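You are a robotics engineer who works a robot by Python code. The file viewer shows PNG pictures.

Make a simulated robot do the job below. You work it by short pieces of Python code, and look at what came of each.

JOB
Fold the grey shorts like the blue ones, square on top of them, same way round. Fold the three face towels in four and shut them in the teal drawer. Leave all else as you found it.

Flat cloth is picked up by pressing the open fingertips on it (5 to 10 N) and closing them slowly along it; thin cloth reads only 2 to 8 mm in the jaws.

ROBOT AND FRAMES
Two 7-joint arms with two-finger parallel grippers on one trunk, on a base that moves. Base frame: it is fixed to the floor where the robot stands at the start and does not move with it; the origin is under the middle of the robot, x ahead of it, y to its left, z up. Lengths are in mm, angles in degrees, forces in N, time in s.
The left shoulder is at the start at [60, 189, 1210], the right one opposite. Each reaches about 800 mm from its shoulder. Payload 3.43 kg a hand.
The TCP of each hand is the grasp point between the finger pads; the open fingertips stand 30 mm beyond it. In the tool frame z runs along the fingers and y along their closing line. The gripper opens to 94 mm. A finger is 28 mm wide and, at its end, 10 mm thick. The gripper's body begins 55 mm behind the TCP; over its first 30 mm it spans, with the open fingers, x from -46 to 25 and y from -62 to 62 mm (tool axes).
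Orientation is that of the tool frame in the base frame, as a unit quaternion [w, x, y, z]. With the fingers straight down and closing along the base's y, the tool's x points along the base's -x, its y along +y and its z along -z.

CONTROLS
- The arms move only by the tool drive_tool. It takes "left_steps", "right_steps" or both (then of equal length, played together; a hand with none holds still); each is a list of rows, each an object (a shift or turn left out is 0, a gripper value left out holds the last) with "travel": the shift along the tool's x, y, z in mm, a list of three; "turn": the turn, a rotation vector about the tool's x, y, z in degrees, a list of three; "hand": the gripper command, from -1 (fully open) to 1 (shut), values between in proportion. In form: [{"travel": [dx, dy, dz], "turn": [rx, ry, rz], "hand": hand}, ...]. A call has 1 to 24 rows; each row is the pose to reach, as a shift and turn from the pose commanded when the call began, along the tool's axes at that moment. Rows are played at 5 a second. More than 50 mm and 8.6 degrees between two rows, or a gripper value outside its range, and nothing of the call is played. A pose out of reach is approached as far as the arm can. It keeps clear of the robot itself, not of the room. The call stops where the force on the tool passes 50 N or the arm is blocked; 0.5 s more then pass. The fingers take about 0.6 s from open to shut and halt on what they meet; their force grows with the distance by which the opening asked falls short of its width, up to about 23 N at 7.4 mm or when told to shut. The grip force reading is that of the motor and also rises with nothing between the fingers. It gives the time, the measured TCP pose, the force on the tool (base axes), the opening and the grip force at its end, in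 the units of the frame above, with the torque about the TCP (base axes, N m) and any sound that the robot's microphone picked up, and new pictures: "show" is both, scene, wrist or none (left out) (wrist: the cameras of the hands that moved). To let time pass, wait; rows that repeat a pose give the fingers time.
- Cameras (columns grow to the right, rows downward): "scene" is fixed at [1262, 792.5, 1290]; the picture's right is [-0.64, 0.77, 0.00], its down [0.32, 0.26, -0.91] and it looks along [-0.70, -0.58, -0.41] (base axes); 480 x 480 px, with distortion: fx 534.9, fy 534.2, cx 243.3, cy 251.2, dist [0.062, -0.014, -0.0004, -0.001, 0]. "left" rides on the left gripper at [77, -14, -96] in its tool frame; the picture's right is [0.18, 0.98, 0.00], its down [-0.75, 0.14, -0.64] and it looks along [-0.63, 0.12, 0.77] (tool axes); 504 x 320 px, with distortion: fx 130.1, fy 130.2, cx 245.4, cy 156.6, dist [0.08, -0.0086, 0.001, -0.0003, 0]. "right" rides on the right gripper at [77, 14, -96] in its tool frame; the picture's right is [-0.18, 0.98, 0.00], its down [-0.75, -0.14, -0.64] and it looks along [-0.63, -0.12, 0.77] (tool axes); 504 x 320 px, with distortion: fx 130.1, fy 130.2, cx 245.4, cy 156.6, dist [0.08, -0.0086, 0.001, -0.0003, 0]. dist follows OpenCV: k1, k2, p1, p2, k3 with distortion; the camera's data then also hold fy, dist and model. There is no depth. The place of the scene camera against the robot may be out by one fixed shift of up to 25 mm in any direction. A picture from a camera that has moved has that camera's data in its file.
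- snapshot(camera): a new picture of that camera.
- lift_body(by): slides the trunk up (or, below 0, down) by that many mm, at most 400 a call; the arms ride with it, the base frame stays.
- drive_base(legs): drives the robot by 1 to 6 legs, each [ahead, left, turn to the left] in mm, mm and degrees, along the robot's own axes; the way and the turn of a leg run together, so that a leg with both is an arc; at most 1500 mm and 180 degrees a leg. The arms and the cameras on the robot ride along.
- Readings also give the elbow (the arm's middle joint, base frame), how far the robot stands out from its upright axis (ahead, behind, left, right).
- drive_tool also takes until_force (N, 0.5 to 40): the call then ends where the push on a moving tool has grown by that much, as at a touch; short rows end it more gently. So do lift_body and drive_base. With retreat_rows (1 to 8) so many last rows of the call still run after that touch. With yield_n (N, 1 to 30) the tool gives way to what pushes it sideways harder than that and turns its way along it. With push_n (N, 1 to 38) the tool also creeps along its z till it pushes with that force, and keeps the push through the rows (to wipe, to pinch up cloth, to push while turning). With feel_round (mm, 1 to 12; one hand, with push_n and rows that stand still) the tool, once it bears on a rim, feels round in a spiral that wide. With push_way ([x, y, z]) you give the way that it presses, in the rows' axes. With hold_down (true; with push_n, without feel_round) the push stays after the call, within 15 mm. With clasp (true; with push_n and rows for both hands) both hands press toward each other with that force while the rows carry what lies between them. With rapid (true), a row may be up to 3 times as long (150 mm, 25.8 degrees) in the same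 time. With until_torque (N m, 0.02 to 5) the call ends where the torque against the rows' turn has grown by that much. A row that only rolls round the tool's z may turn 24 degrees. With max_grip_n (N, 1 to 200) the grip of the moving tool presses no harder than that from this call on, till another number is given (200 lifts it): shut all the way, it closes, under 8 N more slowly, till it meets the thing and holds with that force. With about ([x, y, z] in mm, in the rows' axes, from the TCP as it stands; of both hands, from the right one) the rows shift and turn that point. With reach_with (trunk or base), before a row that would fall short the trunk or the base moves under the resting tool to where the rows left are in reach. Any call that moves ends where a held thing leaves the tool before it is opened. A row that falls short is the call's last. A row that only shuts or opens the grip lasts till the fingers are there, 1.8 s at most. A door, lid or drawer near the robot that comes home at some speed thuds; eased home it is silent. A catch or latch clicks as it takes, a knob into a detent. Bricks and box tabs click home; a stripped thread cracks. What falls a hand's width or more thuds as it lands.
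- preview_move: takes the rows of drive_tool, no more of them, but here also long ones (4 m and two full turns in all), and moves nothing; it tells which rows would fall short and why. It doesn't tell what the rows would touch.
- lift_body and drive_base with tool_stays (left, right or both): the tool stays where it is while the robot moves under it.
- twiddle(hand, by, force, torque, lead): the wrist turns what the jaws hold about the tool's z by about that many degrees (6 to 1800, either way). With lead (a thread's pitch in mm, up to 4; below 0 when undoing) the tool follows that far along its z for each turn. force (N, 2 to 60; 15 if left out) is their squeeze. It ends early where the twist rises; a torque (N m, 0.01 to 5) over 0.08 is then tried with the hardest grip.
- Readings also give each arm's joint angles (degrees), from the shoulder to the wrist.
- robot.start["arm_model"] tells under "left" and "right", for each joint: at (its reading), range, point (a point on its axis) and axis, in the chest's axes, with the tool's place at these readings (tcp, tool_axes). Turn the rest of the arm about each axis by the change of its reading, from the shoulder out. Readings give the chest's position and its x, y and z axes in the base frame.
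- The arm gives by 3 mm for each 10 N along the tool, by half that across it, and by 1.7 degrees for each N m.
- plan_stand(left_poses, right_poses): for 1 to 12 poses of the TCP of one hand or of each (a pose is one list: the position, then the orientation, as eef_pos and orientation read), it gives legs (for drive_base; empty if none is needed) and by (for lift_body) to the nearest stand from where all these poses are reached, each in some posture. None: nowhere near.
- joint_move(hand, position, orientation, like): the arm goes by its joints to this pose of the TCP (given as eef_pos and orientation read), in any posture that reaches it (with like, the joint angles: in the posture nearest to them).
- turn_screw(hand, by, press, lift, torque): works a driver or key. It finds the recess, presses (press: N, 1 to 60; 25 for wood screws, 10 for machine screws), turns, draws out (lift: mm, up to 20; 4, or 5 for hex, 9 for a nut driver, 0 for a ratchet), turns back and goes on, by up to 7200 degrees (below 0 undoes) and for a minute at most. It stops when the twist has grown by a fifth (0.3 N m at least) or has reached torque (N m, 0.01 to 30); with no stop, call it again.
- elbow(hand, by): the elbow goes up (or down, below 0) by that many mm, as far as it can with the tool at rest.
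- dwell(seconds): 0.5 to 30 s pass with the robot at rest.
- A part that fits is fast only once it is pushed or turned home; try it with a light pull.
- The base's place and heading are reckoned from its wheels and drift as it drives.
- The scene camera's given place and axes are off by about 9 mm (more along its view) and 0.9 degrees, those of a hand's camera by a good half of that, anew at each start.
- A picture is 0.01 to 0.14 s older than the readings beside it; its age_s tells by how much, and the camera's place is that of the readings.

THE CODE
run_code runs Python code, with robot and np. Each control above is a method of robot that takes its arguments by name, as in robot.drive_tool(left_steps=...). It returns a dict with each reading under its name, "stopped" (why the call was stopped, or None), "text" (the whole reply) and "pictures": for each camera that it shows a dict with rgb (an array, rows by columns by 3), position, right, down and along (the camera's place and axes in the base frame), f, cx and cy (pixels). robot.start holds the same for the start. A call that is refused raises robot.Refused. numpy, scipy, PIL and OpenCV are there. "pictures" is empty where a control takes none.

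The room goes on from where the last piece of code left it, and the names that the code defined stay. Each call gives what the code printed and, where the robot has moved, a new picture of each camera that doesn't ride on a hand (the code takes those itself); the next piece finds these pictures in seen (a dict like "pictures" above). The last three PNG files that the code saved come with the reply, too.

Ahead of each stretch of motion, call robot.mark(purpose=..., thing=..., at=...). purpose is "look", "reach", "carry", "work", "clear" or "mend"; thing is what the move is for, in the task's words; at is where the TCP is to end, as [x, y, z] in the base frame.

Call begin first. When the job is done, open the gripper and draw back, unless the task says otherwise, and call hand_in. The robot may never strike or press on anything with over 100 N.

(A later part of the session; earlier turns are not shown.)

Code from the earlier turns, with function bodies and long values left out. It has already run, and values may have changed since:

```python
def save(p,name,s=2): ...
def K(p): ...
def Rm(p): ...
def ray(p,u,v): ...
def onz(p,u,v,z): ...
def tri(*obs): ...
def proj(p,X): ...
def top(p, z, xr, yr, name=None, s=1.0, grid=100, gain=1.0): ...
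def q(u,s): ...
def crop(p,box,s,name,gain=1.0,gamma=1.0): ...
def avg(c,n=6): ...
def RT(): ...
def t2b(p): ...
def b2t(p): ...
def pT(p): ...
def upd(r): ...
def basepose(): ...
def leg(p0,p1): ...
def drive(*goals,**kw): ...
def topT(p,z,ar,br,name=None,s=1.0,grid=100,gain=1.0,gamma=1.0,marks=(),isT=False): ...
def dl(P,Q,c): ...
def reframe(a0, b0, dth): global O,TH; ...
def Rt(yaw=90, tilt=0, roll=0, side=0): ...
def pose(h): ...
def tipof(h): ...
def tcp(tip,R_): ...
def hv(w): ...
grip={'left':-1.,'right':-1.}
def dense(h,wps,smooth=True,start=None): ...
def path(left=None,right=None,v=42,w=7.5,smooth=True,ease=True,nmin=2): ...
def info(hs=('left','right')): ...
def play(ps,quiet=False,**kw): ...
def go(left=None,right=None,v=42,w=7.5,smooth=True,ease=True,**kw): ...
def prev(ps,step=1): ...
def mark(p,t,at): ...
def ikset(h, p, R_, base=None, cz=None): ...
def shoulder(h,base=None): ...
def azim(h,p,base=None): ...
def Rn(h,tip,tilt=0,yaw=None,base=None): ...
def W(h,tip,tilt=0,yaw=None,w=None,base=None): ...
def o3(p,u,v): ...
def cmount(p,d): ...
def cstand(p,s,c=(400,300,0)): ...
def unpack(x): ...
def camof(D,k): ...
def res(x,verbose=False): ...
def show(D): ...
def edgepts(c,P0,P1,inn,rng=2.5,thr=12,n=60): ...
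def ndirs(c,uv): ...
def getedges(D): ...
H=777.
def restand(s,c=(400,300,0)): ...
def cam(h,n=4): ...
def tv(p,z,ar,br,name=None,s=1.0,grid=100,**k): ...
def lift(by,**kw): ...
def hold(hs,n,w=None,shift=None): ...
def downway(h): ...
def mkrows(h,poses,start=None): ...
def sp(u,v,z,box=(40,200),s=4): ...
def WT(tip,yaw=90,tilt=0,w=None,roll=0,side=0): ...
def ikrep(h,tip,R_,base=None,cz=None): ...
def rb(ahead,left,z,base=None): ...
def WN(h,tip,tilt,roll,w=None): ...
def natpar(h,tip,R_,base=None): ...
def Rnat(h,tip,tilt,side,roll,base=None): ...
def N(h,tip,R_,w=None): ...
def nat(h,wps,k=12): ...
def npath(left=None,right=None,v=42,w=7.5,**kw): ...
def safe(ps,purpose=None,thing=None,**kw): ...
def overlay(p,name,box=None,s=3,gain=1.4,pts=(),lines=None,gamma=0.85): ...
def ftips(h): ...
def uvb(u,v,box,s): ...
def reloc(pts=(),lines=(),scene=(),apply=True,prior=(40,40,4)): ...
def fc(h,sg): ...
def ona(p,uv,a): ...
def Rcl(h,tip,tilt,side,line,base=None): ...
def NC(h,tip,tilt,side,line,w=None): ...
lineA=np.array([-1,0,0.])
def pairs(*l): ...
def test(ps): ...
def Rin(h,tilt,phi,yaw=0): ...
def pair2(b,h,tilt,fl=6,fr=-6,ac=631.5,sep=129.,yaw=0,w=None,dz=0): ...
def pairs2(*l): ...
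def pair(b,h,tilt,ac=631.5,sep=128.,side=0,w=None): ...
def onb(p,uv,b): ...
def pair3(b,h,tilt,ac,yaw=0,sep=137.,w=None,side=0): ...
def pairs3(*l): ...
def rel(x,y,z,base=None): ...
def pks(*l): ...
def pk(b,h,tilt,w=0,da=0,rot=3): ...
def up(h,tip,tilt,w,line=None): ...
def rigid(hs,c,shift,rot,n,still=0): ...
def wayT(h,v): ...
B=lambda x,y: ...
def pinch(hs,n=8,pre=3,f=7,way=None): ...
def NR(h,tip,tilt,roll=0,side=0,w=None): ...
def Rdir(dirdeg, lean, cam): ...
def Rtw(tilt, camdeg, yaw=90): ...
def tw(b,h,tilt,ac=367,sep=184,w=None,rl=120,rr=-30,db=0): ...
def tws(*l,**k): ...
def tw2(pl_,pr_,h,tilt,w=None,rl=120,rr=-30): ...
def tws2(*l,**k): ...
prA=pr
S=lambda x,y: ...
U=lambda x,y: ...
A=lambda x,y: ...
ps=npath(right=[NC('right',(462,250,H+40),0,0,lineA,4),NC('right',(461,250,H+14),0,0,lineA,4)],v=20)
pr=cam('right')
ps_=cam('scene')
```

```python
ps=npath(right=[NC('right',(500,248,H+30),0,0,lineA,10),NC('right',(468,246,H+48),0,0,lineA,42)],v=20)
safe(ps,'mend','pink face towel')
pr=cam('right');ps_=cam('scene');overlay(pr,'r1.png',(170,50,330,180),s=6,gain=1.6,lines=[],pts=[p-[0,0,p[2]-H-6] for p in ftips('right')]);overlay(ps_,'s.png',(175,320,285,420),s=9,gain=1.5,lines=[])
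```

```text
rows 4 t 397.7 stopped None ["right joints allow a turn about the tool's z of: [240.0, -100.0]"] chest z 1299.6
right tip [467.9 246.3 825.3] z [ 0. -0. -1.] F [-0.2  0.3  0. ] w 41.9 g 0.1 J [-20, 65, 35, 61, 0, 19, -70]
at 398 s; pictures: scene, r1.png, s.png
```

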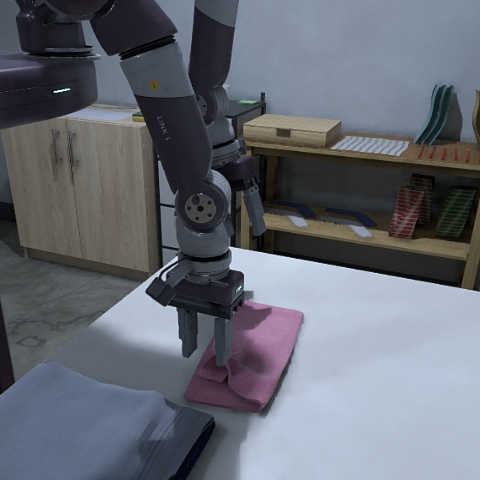

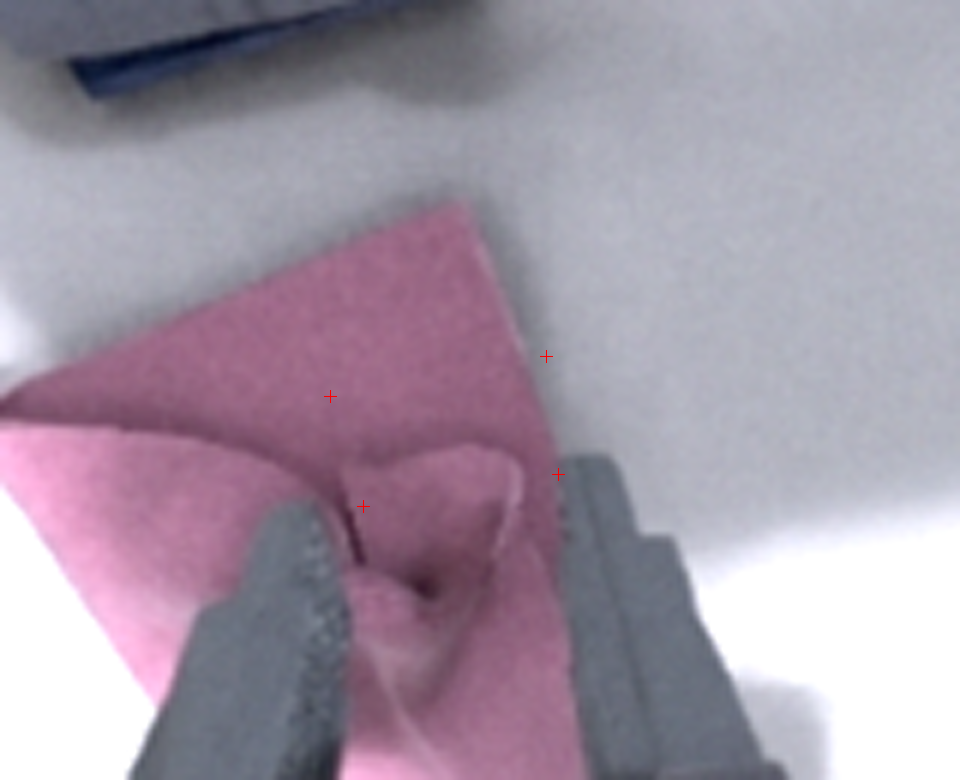

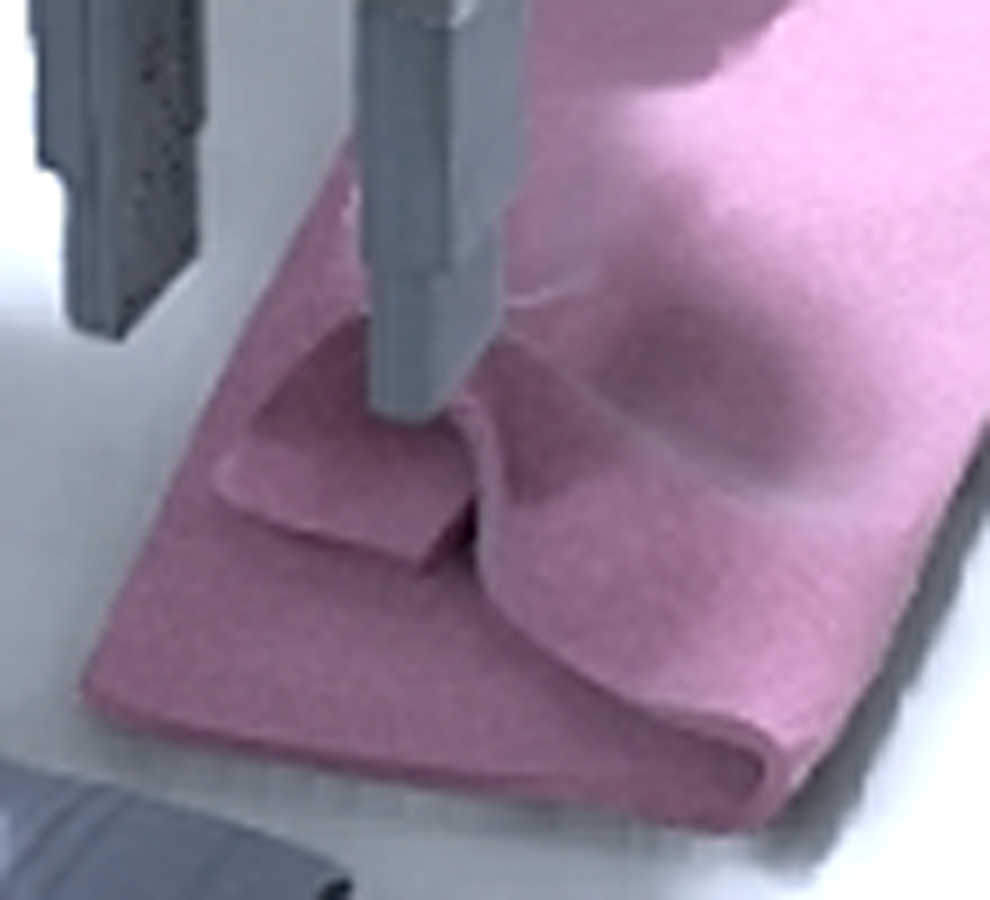

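```python
ps=npath(right=[NC('right',(466,251,H+28),0,0,lineA,47),NC('right',(465,251,H+8),0,0,lineA,47)],v=15)
safe(ps,'mend','pink face towel')
pr=cam('right');overlay(pr,'r0.png',(170,50,330,180),s=6,gain=1.6,lines=[])
r=play(hold(('right',),4,0))
pr=cam('right');ps_=cam('scene');overlay(pr,'r1.png',(170,50,330,180),s=6,gain=1.6,lines=[]);overlay(ps_,'s.png',(175,320,285,420),s=9,gain=1.5,lines=[])
```

```text
rows 4 t 398.9 stopped None ["right joints allow a turn about the tool's z of: [240.0, -100.0]"] chest z 1299.8
right tip [465.6 251.2 786.4] z [ 0. -0. -1.] F [ 1.2 -1.   4.9] w 46.8 g 0.0 J [-20, 74, 32, 54, 0, 20, -70]
rows 4 t 401.0 stopped None ["right joints allow a turn about the tool's z of: [240.0, -100.0]"] chest z 1299.6
right tip [464.1 252.4 786.8] z [-0.    0.01 -1.  ] F [-0.5  1.9  5.3] w 5.4 g 10.6 J [-20, 74, 32, 54, 0, 19, -69]
at 401 s; pictures: scene, r0.png, r1.png, s.png
```

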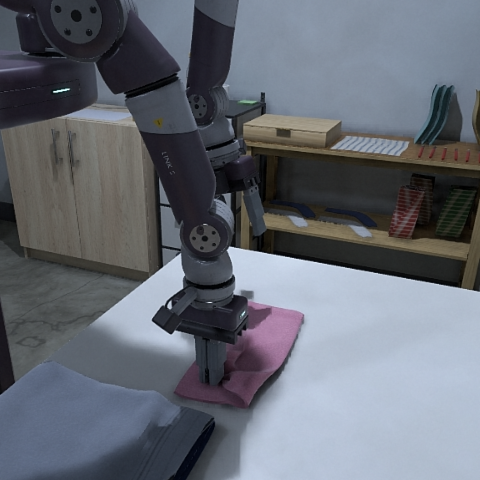

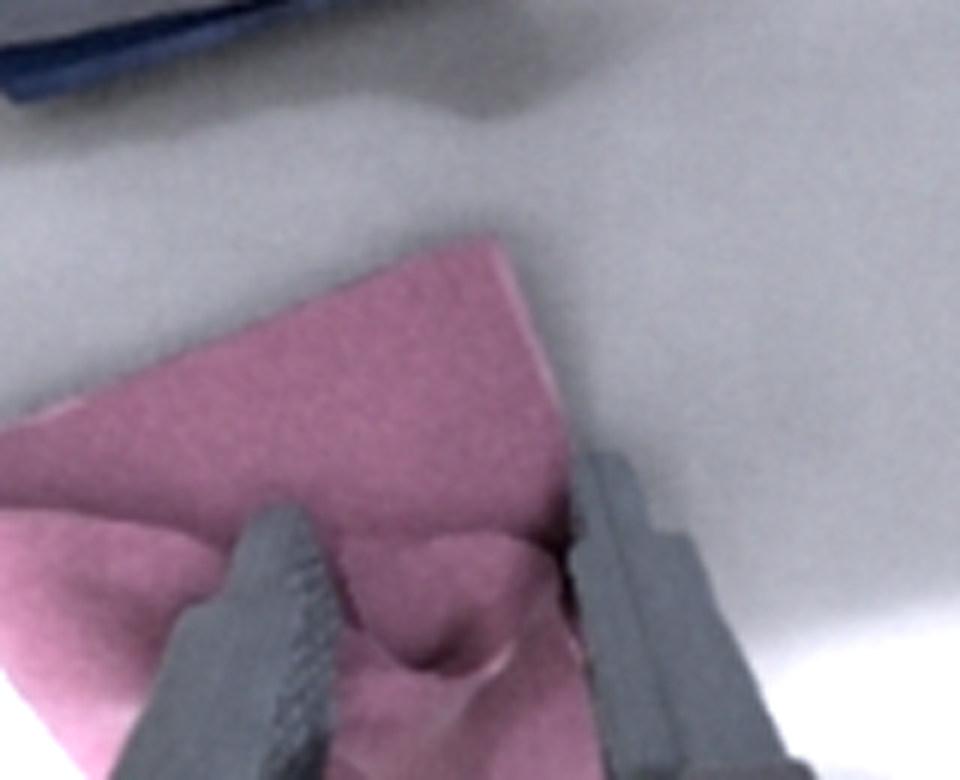

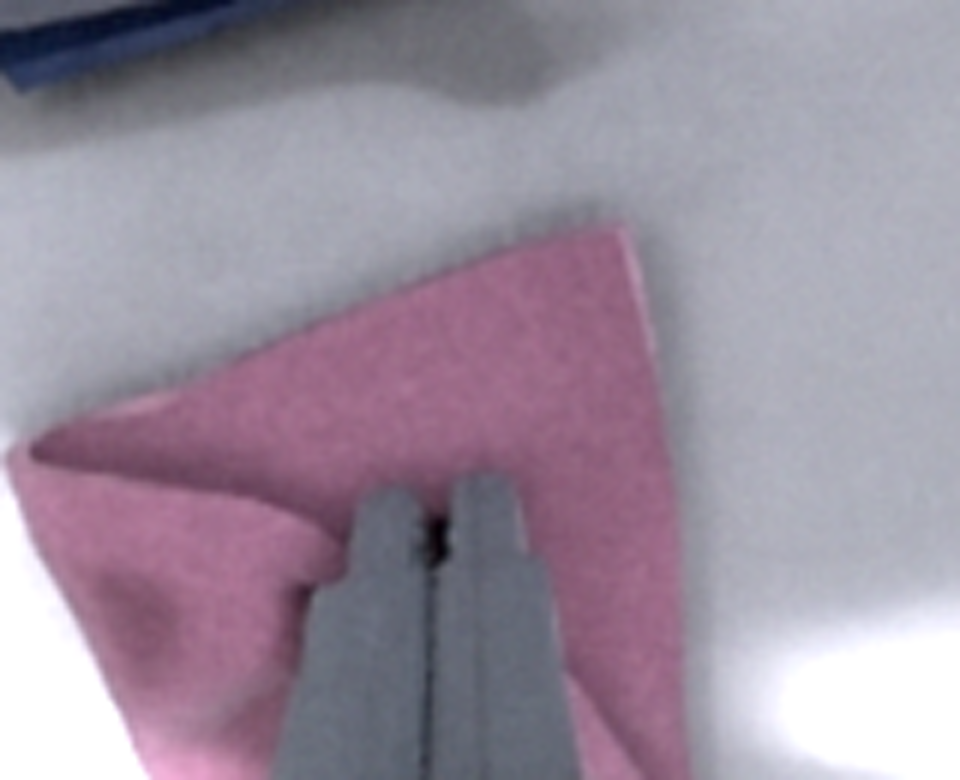

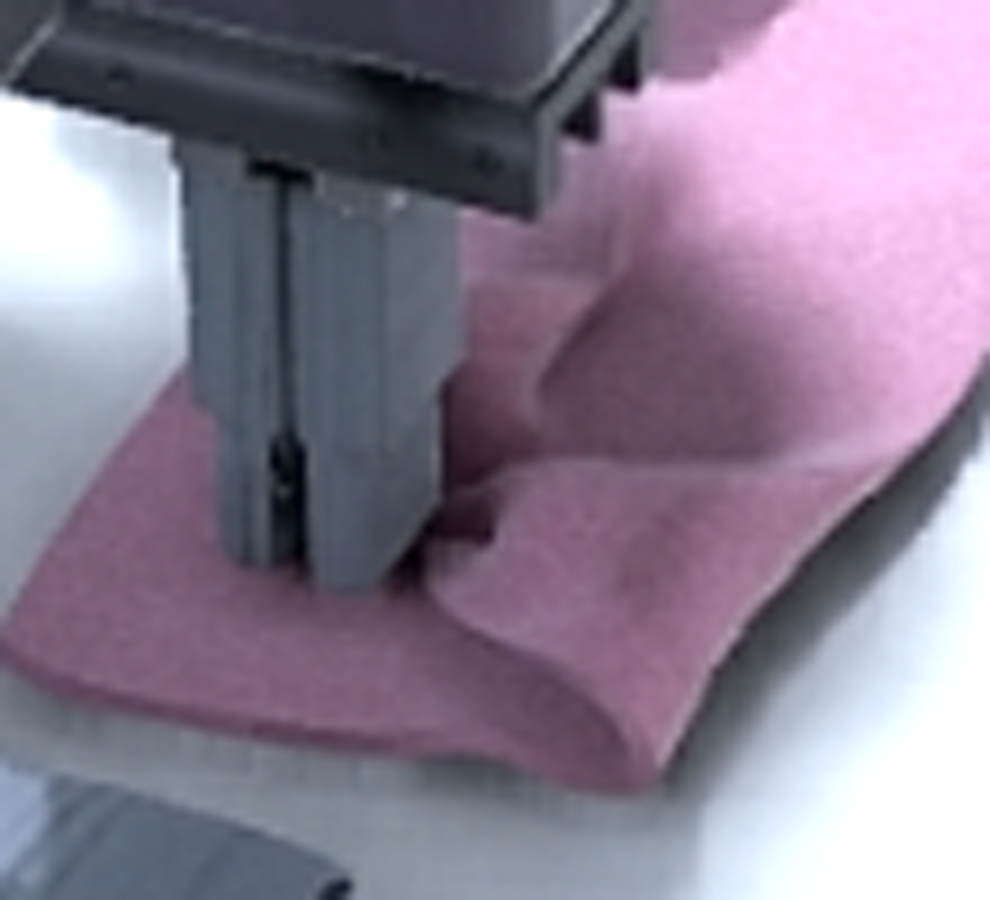

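```python
ps=npath(right=[NC('right',(470,254,H+35),0,0,lineA),NC('right',(492,256,H+62),4,0,[-.9,.42,0])],v=15)
safe(ps,'mend','pink face towel')
pr=cam('right');ps_=cam('scene');pl=cam('left');overlay(pr,'r1.png',(150,20,350,180),s=5,gain=1.5,lines=[]);overlay(ps_,'s.png',(160,280,320,420),s=6,gain=1.5,lines=[]);overlay(pl,'l.png',(180,60,360,200),s=5,gain=1.3,lines=[])
```

```text
rows 7 t 403.0 stopped None ["right joints allow a turn about the tool's z of: [220.0, -120.0]"] chest z 1299.6
right tip [492.5 255.3 837.2] z [-0.02  0.05 -1.  ] F [-0.7  0.1  0.2] w 4.5 g 23.3 J [-16, 60, 38, 65, 0, 14, -49]
at 403 s; pictures: scene, r1.png, s.png, l.png
```

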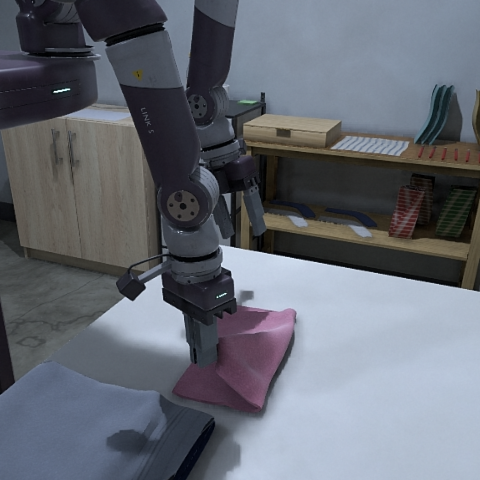

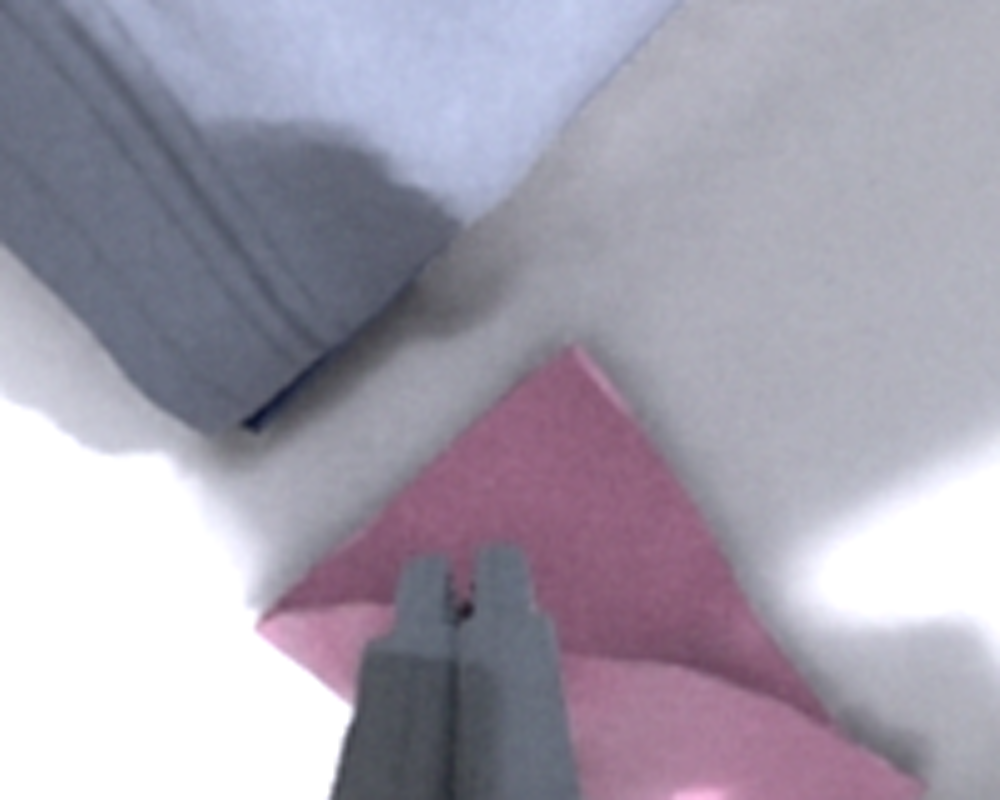

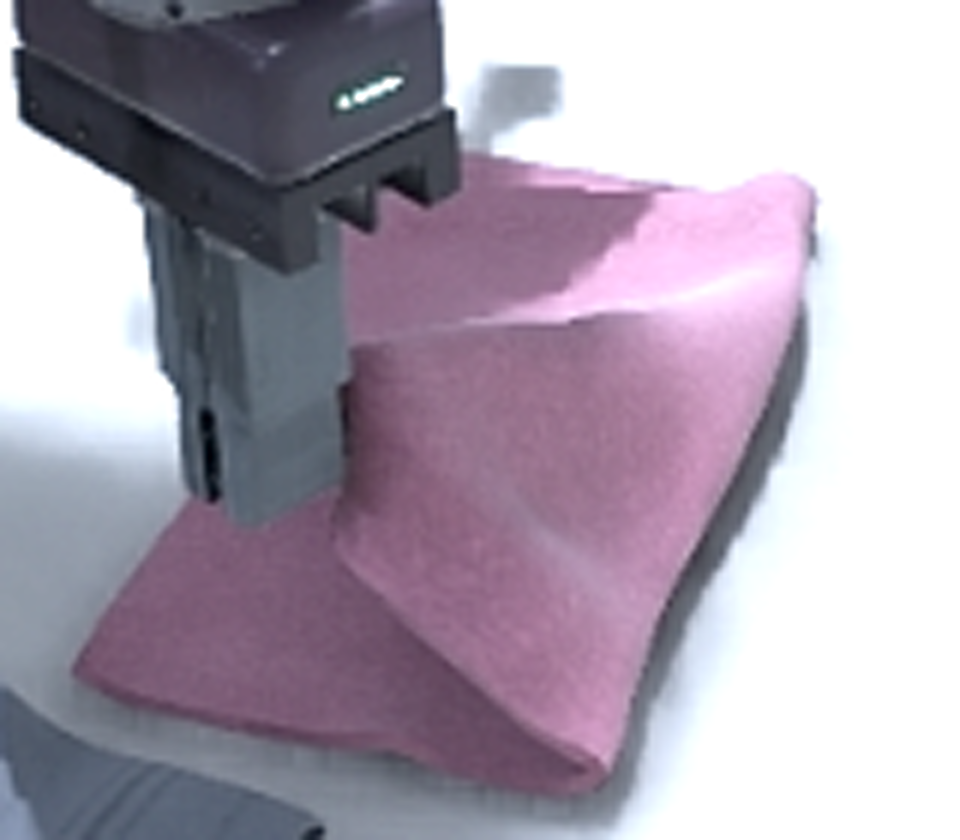

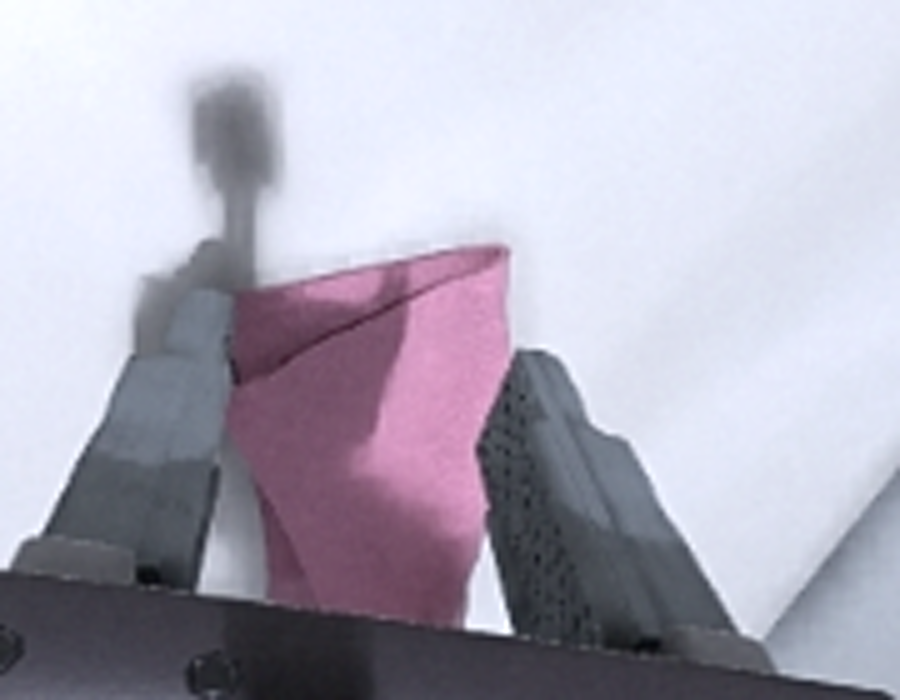

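```python
Lq=lambda x,y:uvb(x,y,(180,60,360,200),5); S=lambda x,y:uvb(x,y,(160,280,320,420),6); U=lambda x,y:uvb(x,y,(150,20,350,180),5)
print('left: top corner',onz(pl,*Lq(228,388),H+14),'fold end',onz(pl,*Lq(507,247),H+12),'lower edge',onz(pl,*Lq(235,292),H+9))
print('right lower corner',tri((ps_,*S(73,672)),(pr,*U(577,346))),'fold end',tri((ps_,*S(607,775)),(pr,*U(258,626))))
print('top-left corner in right cam',onz(pr,*U(925,785),H+8))
overlay(pr,'r1.png',(150,20,400,220),s=4,gain=1.5,lines=[]);tv(pl,H+12,(200,520),(150,400),'l.png',s=3,grid=50,gain=1.3)
```

```text
left: top corner [286.88448503 193.35532736 791.        ] fold end [234.99812531 315.82634205 789.        ] lower edge [247.02419164 198.78881637 786.        ]
right lower corner (array([506.3, 215.1, 774.6]), [0.6, 0.6]) fold end (array([494.9, 347.5, 780.9]), [1.9, 1.9])
top-left corner in right cam [292.41237989 183.44290912 785.        ]
at 403 s; pictures: r1.png, l.png
```

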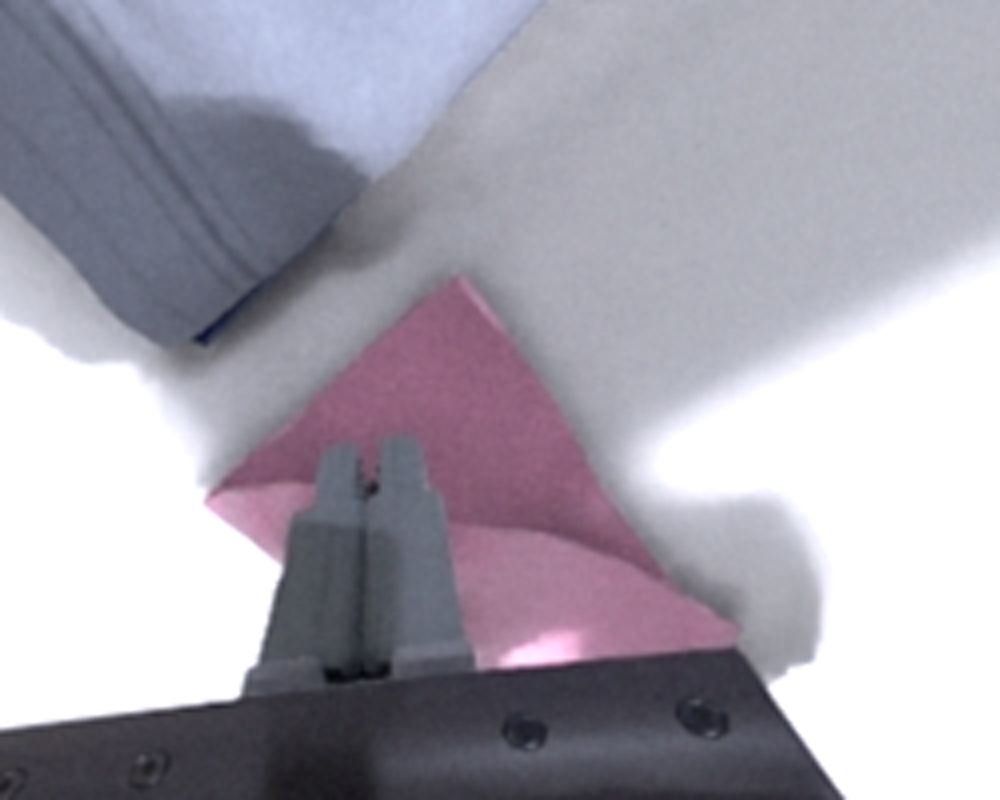

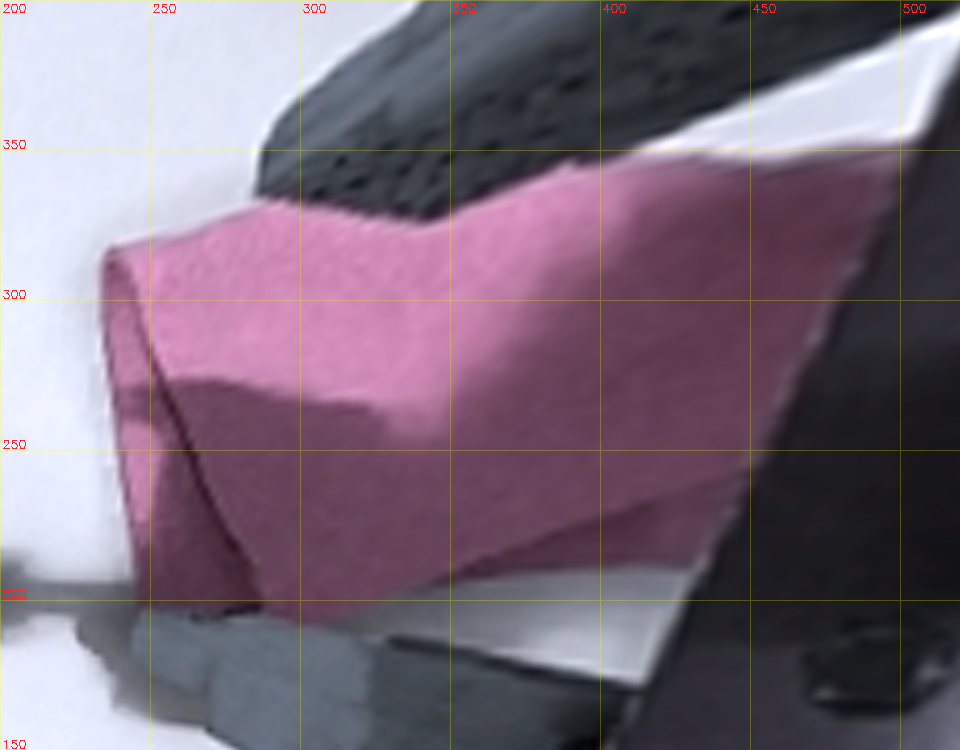

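```python
dd=65; Rl=Rdir(dd,5,1); u=np.array([np.cos(np.radians(dd)),np.sin(np.radians(dd)),0]); c=np.array([291,184,0])+u*18
L=[N('left',np.array([250,200,H+105.]),Rdir(75,10,1),46),N('left',np.array([c[0],c[1],H+60.]),Rl,46)]
L=[(x[0],x[1],0,x[3],x[4]) for x in L]
R=[NC('right',(491,253,H+58),4,0,[-.9,.42,0],50),NC('right',(505,250,H+95),4,0,[-.9,.1,0],50)]
ps=npath(L,R,v=14)
safe(ps,'mend','pink face towel')
pr=cam('right');ps_=cam('scene');pl=cam('left');overlay(pr,'r1.png',(150,20,350,180),s=5,gain=1.5,lines=[]);overlay(ps_,'s.png',(160,280,320,420),s=6,gain=1.5,lines=[]);overlay(pl,'l.png',(150,20,350,180),s=5,gain=1.3,lines=[])
```

```text
rows 9 t 405.1 stopped None ["left joints allow a turn about the tool's z of: [230.0, -360.0]", "right joints allow a turn about the tool's z of: [240.0, -100.0]"] chest z 1299.6
left tip [299.1 200.2 836.7] z [ 0.02  0.08 -1.  ] F [ 0.  -0.3  0.7] w 46.6 g 0.1 J [-11, 61, 29, 90, -1, -4, -103]
right tip [506.  250.4 871.7] z [-0.02  0.07 -1.  ] F [-0.4  0.  -0.2] w 49.7 g 0.1 J [-14, 52, 40, 72, 0, 12, -70]
at 405 s; pictures: scene, r1.png, s.png, l.png
```

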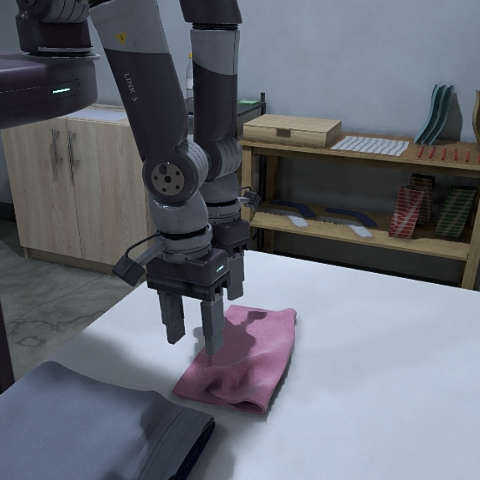

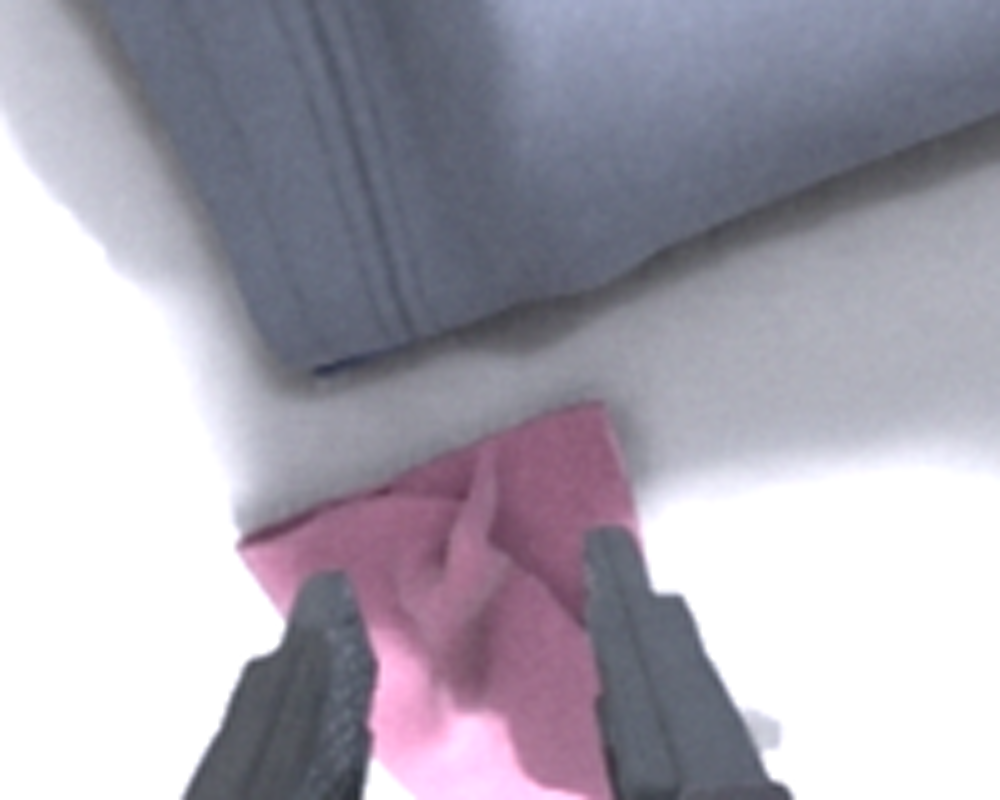

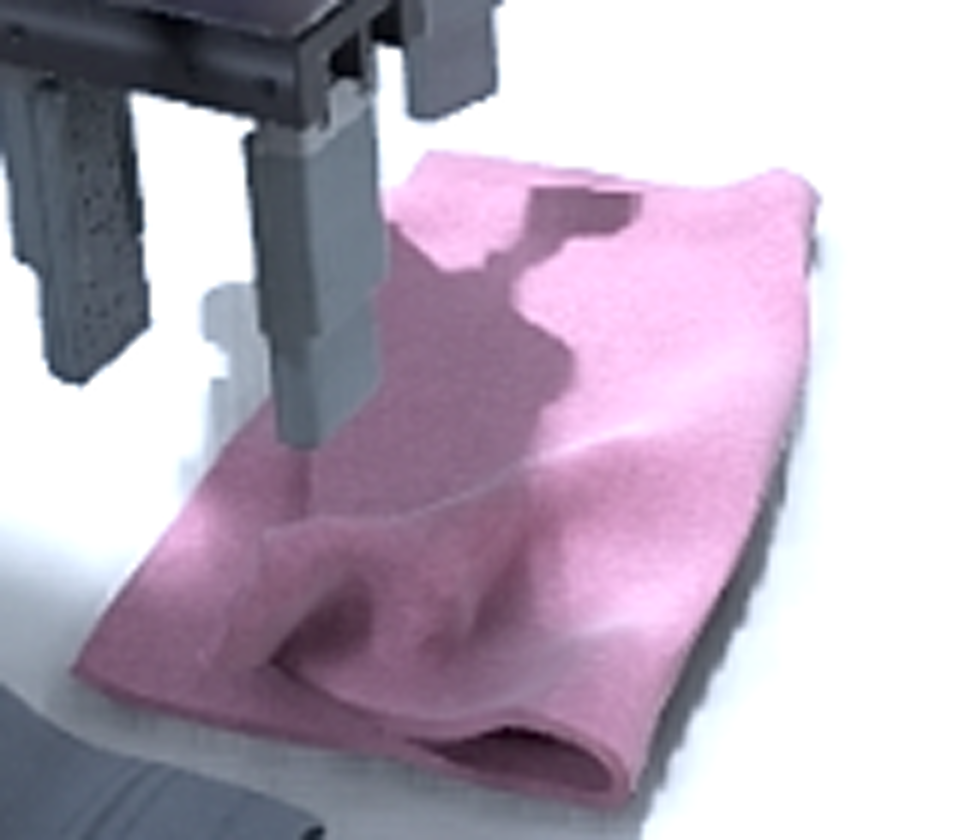

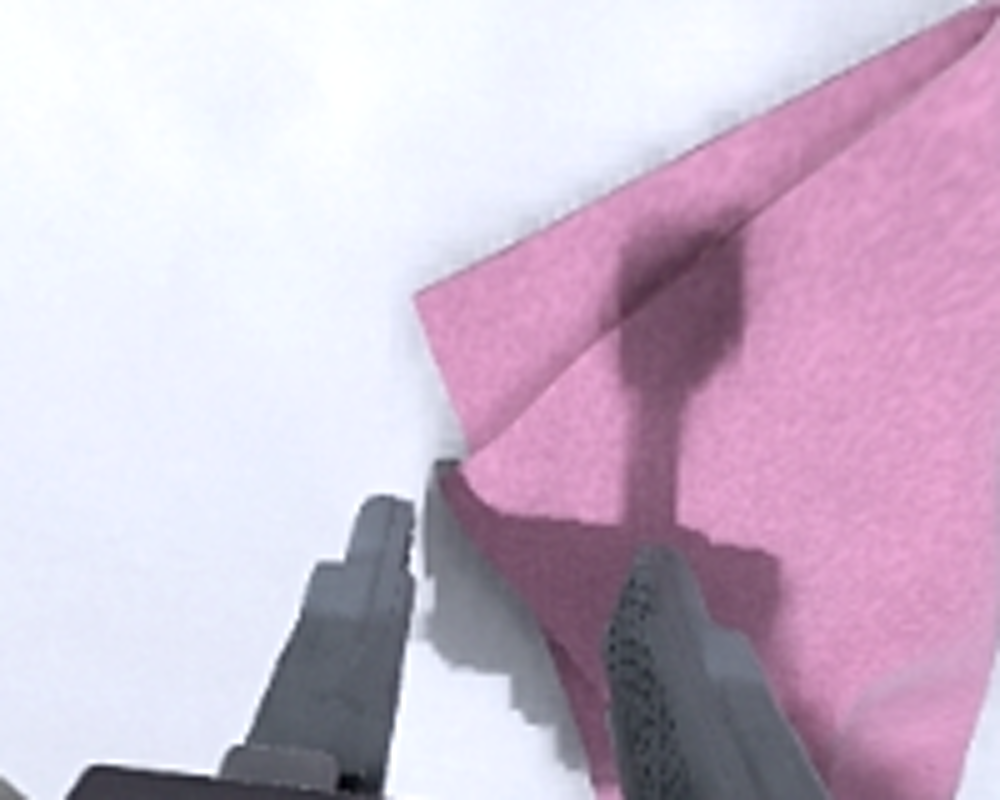

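```python
Cr=tri((ps_,*S(205,665)),(pr,*U(490,447)));print('right tip',Cr, onz(pr,*U(490,447),H+4),onz(pr,*U(465,500),H+6),onz(pr,*U(602,402),H+1))
Cl=onz(pl,*U(445,478),H+12);E=onz(pl,*U(580,352),H+14);print(Cl,E,np.degrees(np.arctan2(*(E-Cl)[1::-1])),'lower',onz(pl,*U(415,295),H+9),onz(pl,*U(990,5),H+12))
def dirv(d): return np.array([np.cos(np.radians(d)),np.sin(np.radians(d)),0.])
dd=24; cl=Cl+dirv(dd+90)*12+dirv(dd)*17; Rl=Rdir(dd,5,1)
cr=onz(pr,*U(490,447),H+4)+[-2,2,0]
print(cl,cr,ikrep('left',cl,Rl))
Rr=Rdir(87,0,-1)
ps=path([(tcp([cl[0],cl[1],H+45],Rl),Rl,44),(tcp([cl[0],cl[1],H+21],Rl),Rl,44)],[(tcp([cr[0],cr[1],H+50],Rr),Rr,30),(tcp([cr[0],cr[1],H+22],Rr),Rr,28)],v=20,w=8)
print(test(ps))
```

```text
right tip (array([506.2, 250.1, 787.6]), [0.3, 0.3]) [503.53507502 251.37813986 781.        ] [488.90894171 264.55594795 783.        ] [506.44632928 213.83824945 778.        ]
[292.02721692 190.22188521 789.        ] [270.52829024 230.32493596 791.        ] 118.1954052274892 lower [250.14197635 195.24153425 786.        ] [236.01221434 311.623132   789.        ]
[302.67664998 208.09895364 789.        ] [501.53507502 253.37813986 781.        ] j1 -9 j2 54..98 j5 -88..84 j6 -6..16 j7 -179..176
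every row is in reach
at 405 s; pictures: scene
```

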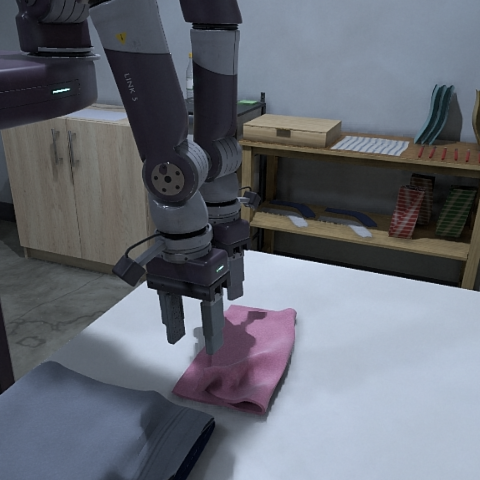

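```python
dd=33; cl=Cl+dirv(dd+90)*11+dirv(dd)*17
ps=npath([NC('left',(cl[0],cl[1],H+42),6,0,dirv(dd+90),44),NC('left',(cl[0],cl[1],H+19),6,0,dirv(dd+90),44)],[NC('right',(503,252,H+50),0,0,dirv(177),30),NC('right',(503,252,H+16),0,0,dirv(177),28)],v=20,w=8)
safe(ps,'mend','pink face towel')
pr=cam('right');pl=cam('left');overlay(pr,'r1.png',(170,50,330,180),s=6,gain=1.6,lines=[]);overlay(pl,'l.png',(170,50,330,180),s=6,gain=1.3,lines=[])
```

```text
rows 8 t 407.1 stopped None ["left joints allow a turn about the tool's z of: [30.0, -360.0]", "right joints allow a turn about the tool's z of: [240.0, -100.0]"] chest z 1299.5
left tip [300.8 208.6 795.6] z [ 0.02  0.11 -0.99] F [0.4 0.2 0.8] w 43.6 g 0.1 J [-12, 69, 29, 82, 2, -6, -137]
right tip [502.9 251.9 793.2] z [ 0.  0. -1.] F [-0.2  0.1  0.6] w 28.7 g 0.0 J [-15, 71, 34, 58, 0, 17, -71]
at 407 s; pictures: scene, r1.png, l.png
```

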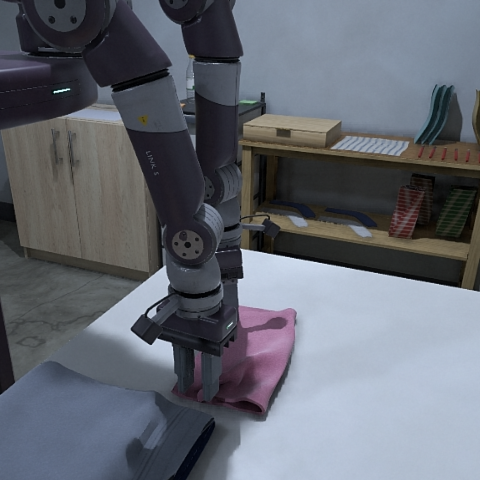

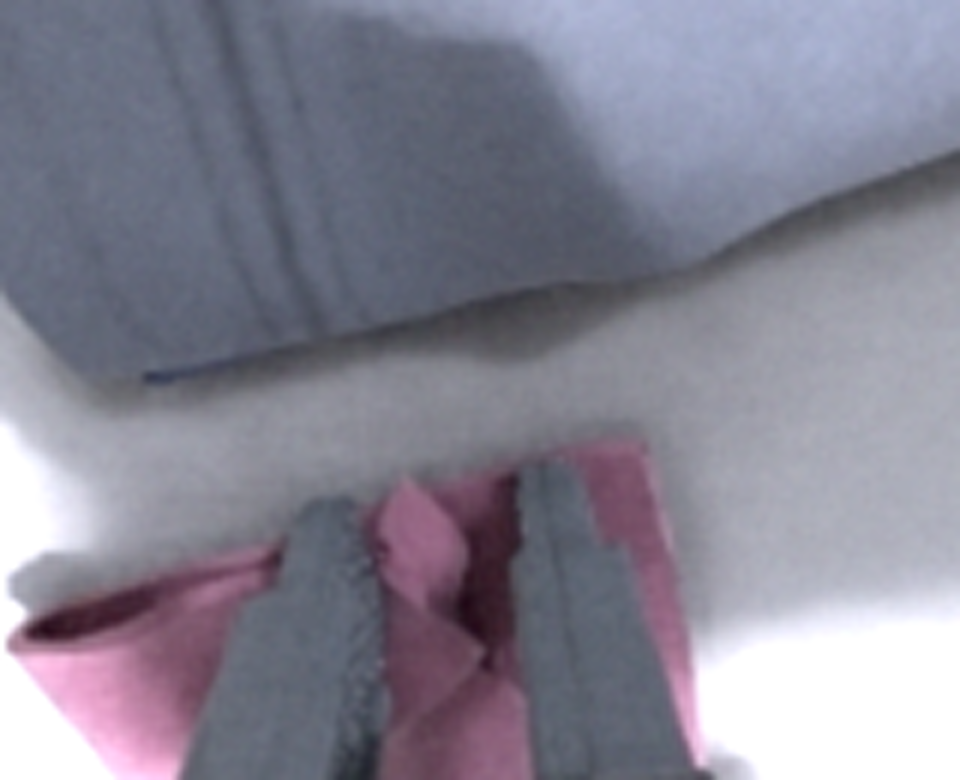

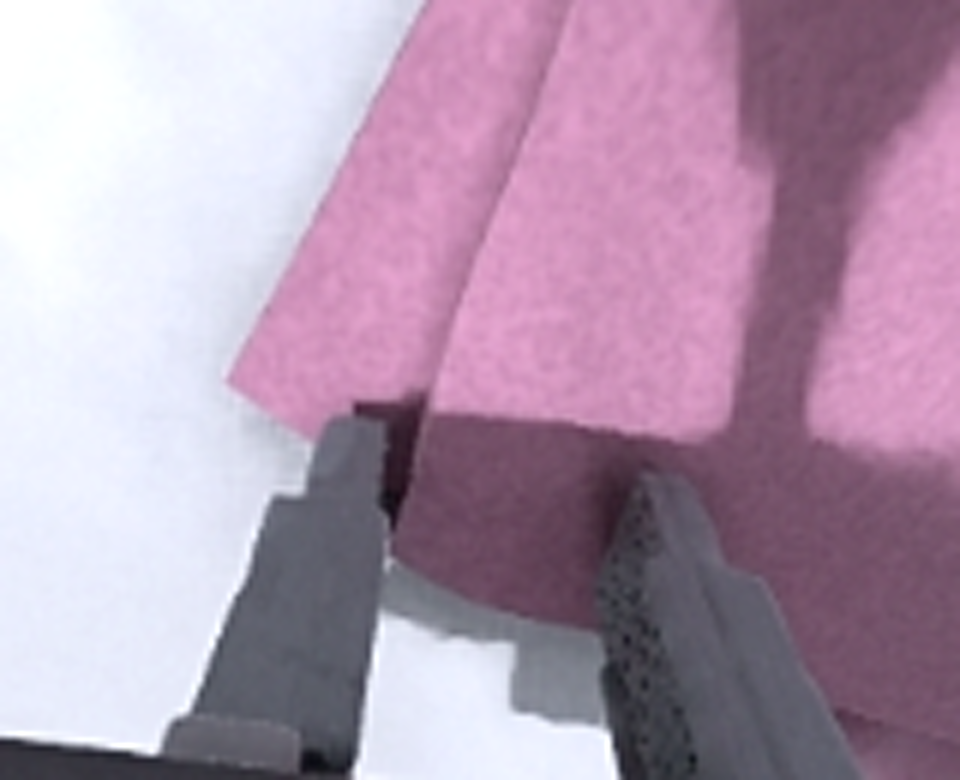

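```python
ps={}
for h,s in(('left',(0,0,-5.0)),('right',(6,1,-2))):
    p,R_=pose(h); g0=grip[h]; ps[h]=[(p+np.array(s),R_,g0)]*2+[(p+np.array(s),R_,g0+(1-g0)*(i+1)/6) for i in range(6)]
mark('mend','pink face towel',(509,253,H+44));r=play(ps)
pr=cam('right');pl=cam('left');overlay(pr,'r1.png',(170,50,330,180),s=6,gain=1.6,lines=[]);overlay(pl,'l.png',(170,50,330,180),s=6,gain=1.3,lines=[])
```

```text
rows 8 t 415.5 stopped None ["left joints allow a turn about the tool's z of: [30.0, -360.0]", "right joints allow a turn about the tool's z of: [240.0, -100.0]"] chest z 1299.5
left tip [300.5 208.5 791.4] z [ 0.02  0.11 -0.99] F [0.2 0.2 0.9] w 8.5 g 6.5 J [-12, 70, 29, 81, 3, -6, -138]
right tip [508.6 253.  791.2] z [-0.  0. -1.] F [-0.7  0.2  0.6] w 4.5 g 22.8 J [-14, 71, 34, 57, 0, 17, -73]
at 416 s; pictures: scene, r1.png, l.png
```

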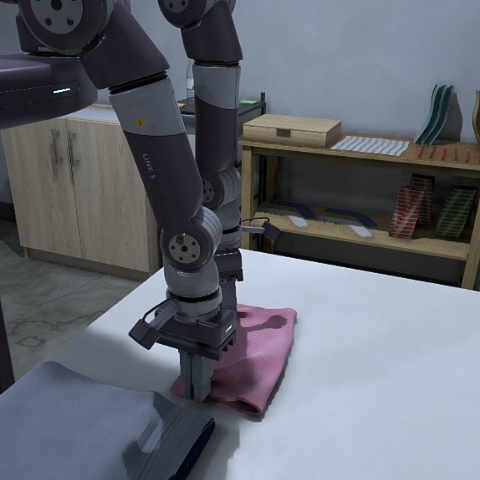

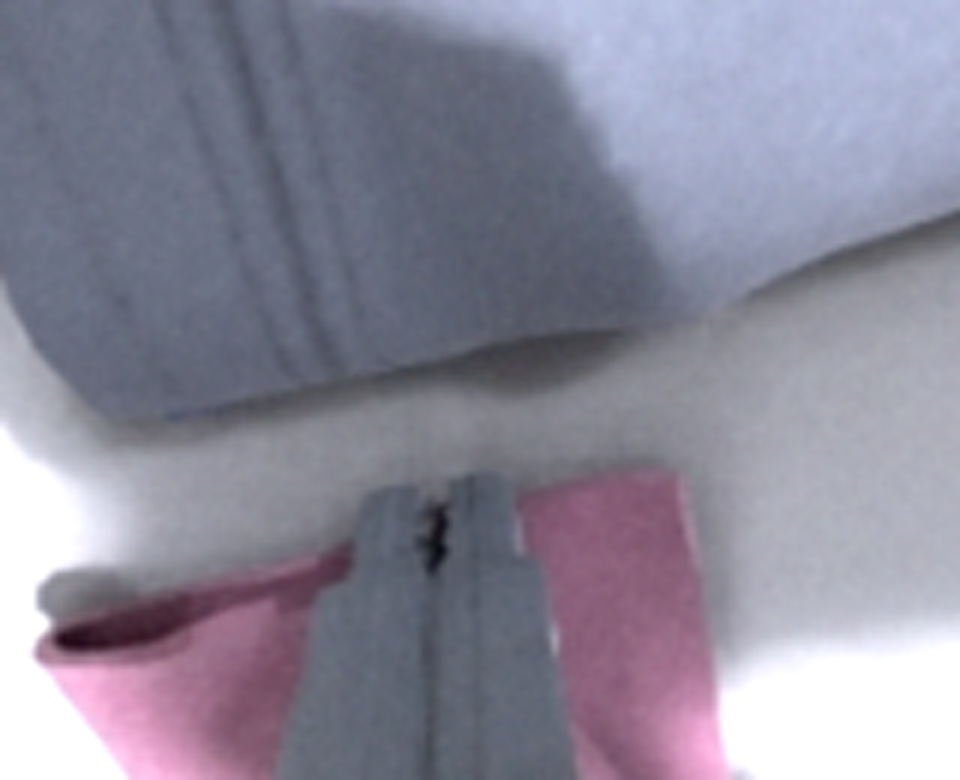

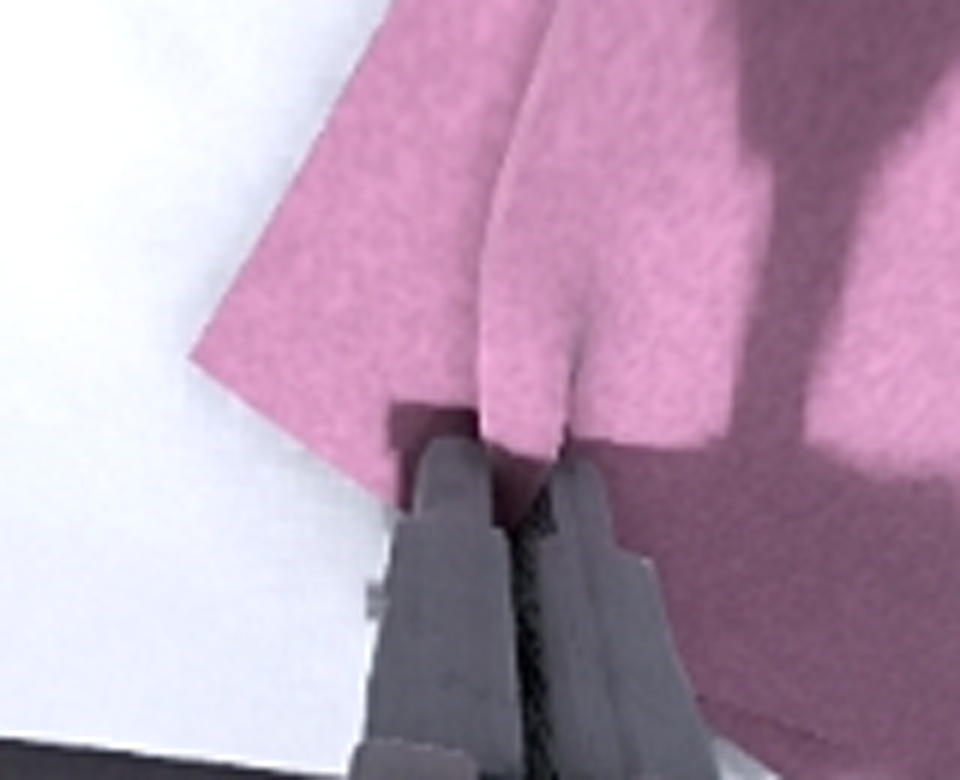

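```python
def two(pl_,pr_,h,w=None,dl=10,dr=145,tl=8,tr=4):
    return NC('left',(pl_[0],pl_[1],H+h+5),tl,0,dirv(dl+90),w),NC('right',(pr_[0],pr_[1],H+h),tr,0,dirv(dr),w)
def twos(*l):
    x=[two(*a) for a in l]; return [a[0] for a in x],[a[1] for a in x]
ps=npath(*twos(((290,235),(507,262),55,None,24,165,8,3),((275,290),(503,300),100,None,15,150,14,8)),v=20)
safe(ps,'mend','pink face towel')
ps_=cam('scene');overlay(ps_,'s0.png',(160,250,320,420),s=6,gain=1.5,lines=[])
ps=npath(*twos(((276,250),(503,260),72,None,15,148,12,6),((277,216),(504,226),32,None,15,145,12,4)),v=18)
safe(ps,'mend','pink face towel')
pr=cam('right');pl=cam('left');ps_=cam('scene');overlay(pr,'r1.png',(150,20,350,180),s=5,gain=1.6,lines=[]);overlay(pl,'l.png',(150,20,350,180),s=5,gain=1.3,lines=[]);overlay(ps_,'s.png',(160,280,320,420),s=6,gain=1.5,lines=[])
```

```text
rows 8 t 417.6 stopped None ["left joints allow a turn about the tool's z of: [170.0, -360.0]", "right joints allow a turn about the tool's z of: [210.0, -120.0]"] chest z 1299.5
left tip [275.8 290.2 881.6] z [ 0.02  0.23 -0.97] F [2.  0.1 0.7] w 8.4 g 6.8 J [-6, 56, 28, 84, 0, -2, -158]
right tip [501.7 300.5 876.9] z [-0.03  0.13 -0.99] F [-2.5 -0.4 -0.1] w 4.4 g 23.7 J [-13, 56, 36, 66, -1, 14, -46]
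rows 7 t 419.7 stopped None ["left joints allow a turn about the tool's z of: [10.0, -330.0]", "right joints allow a turn about the tool's z of: [360.0, -130.0]"] chest z 1299.5
left tip [276.5 216.1 813.8] z [ 0.03  0.21 -0.98] F [3.2 0.3 0.7] w 8.4 g 6.7 J [-7, 63, 35, 85, 0, -15, -157]
right tip [504.2 225.4 808.9] z [-0.02  0.06 -1.  ] F [-3.2 -0.5 -0.1] w 4.4 g 22.7 J [-16, 62, 41, 67, 0, 6, -40]
at 420 s; pictures: scene, r1.png, l.png, s.png
```

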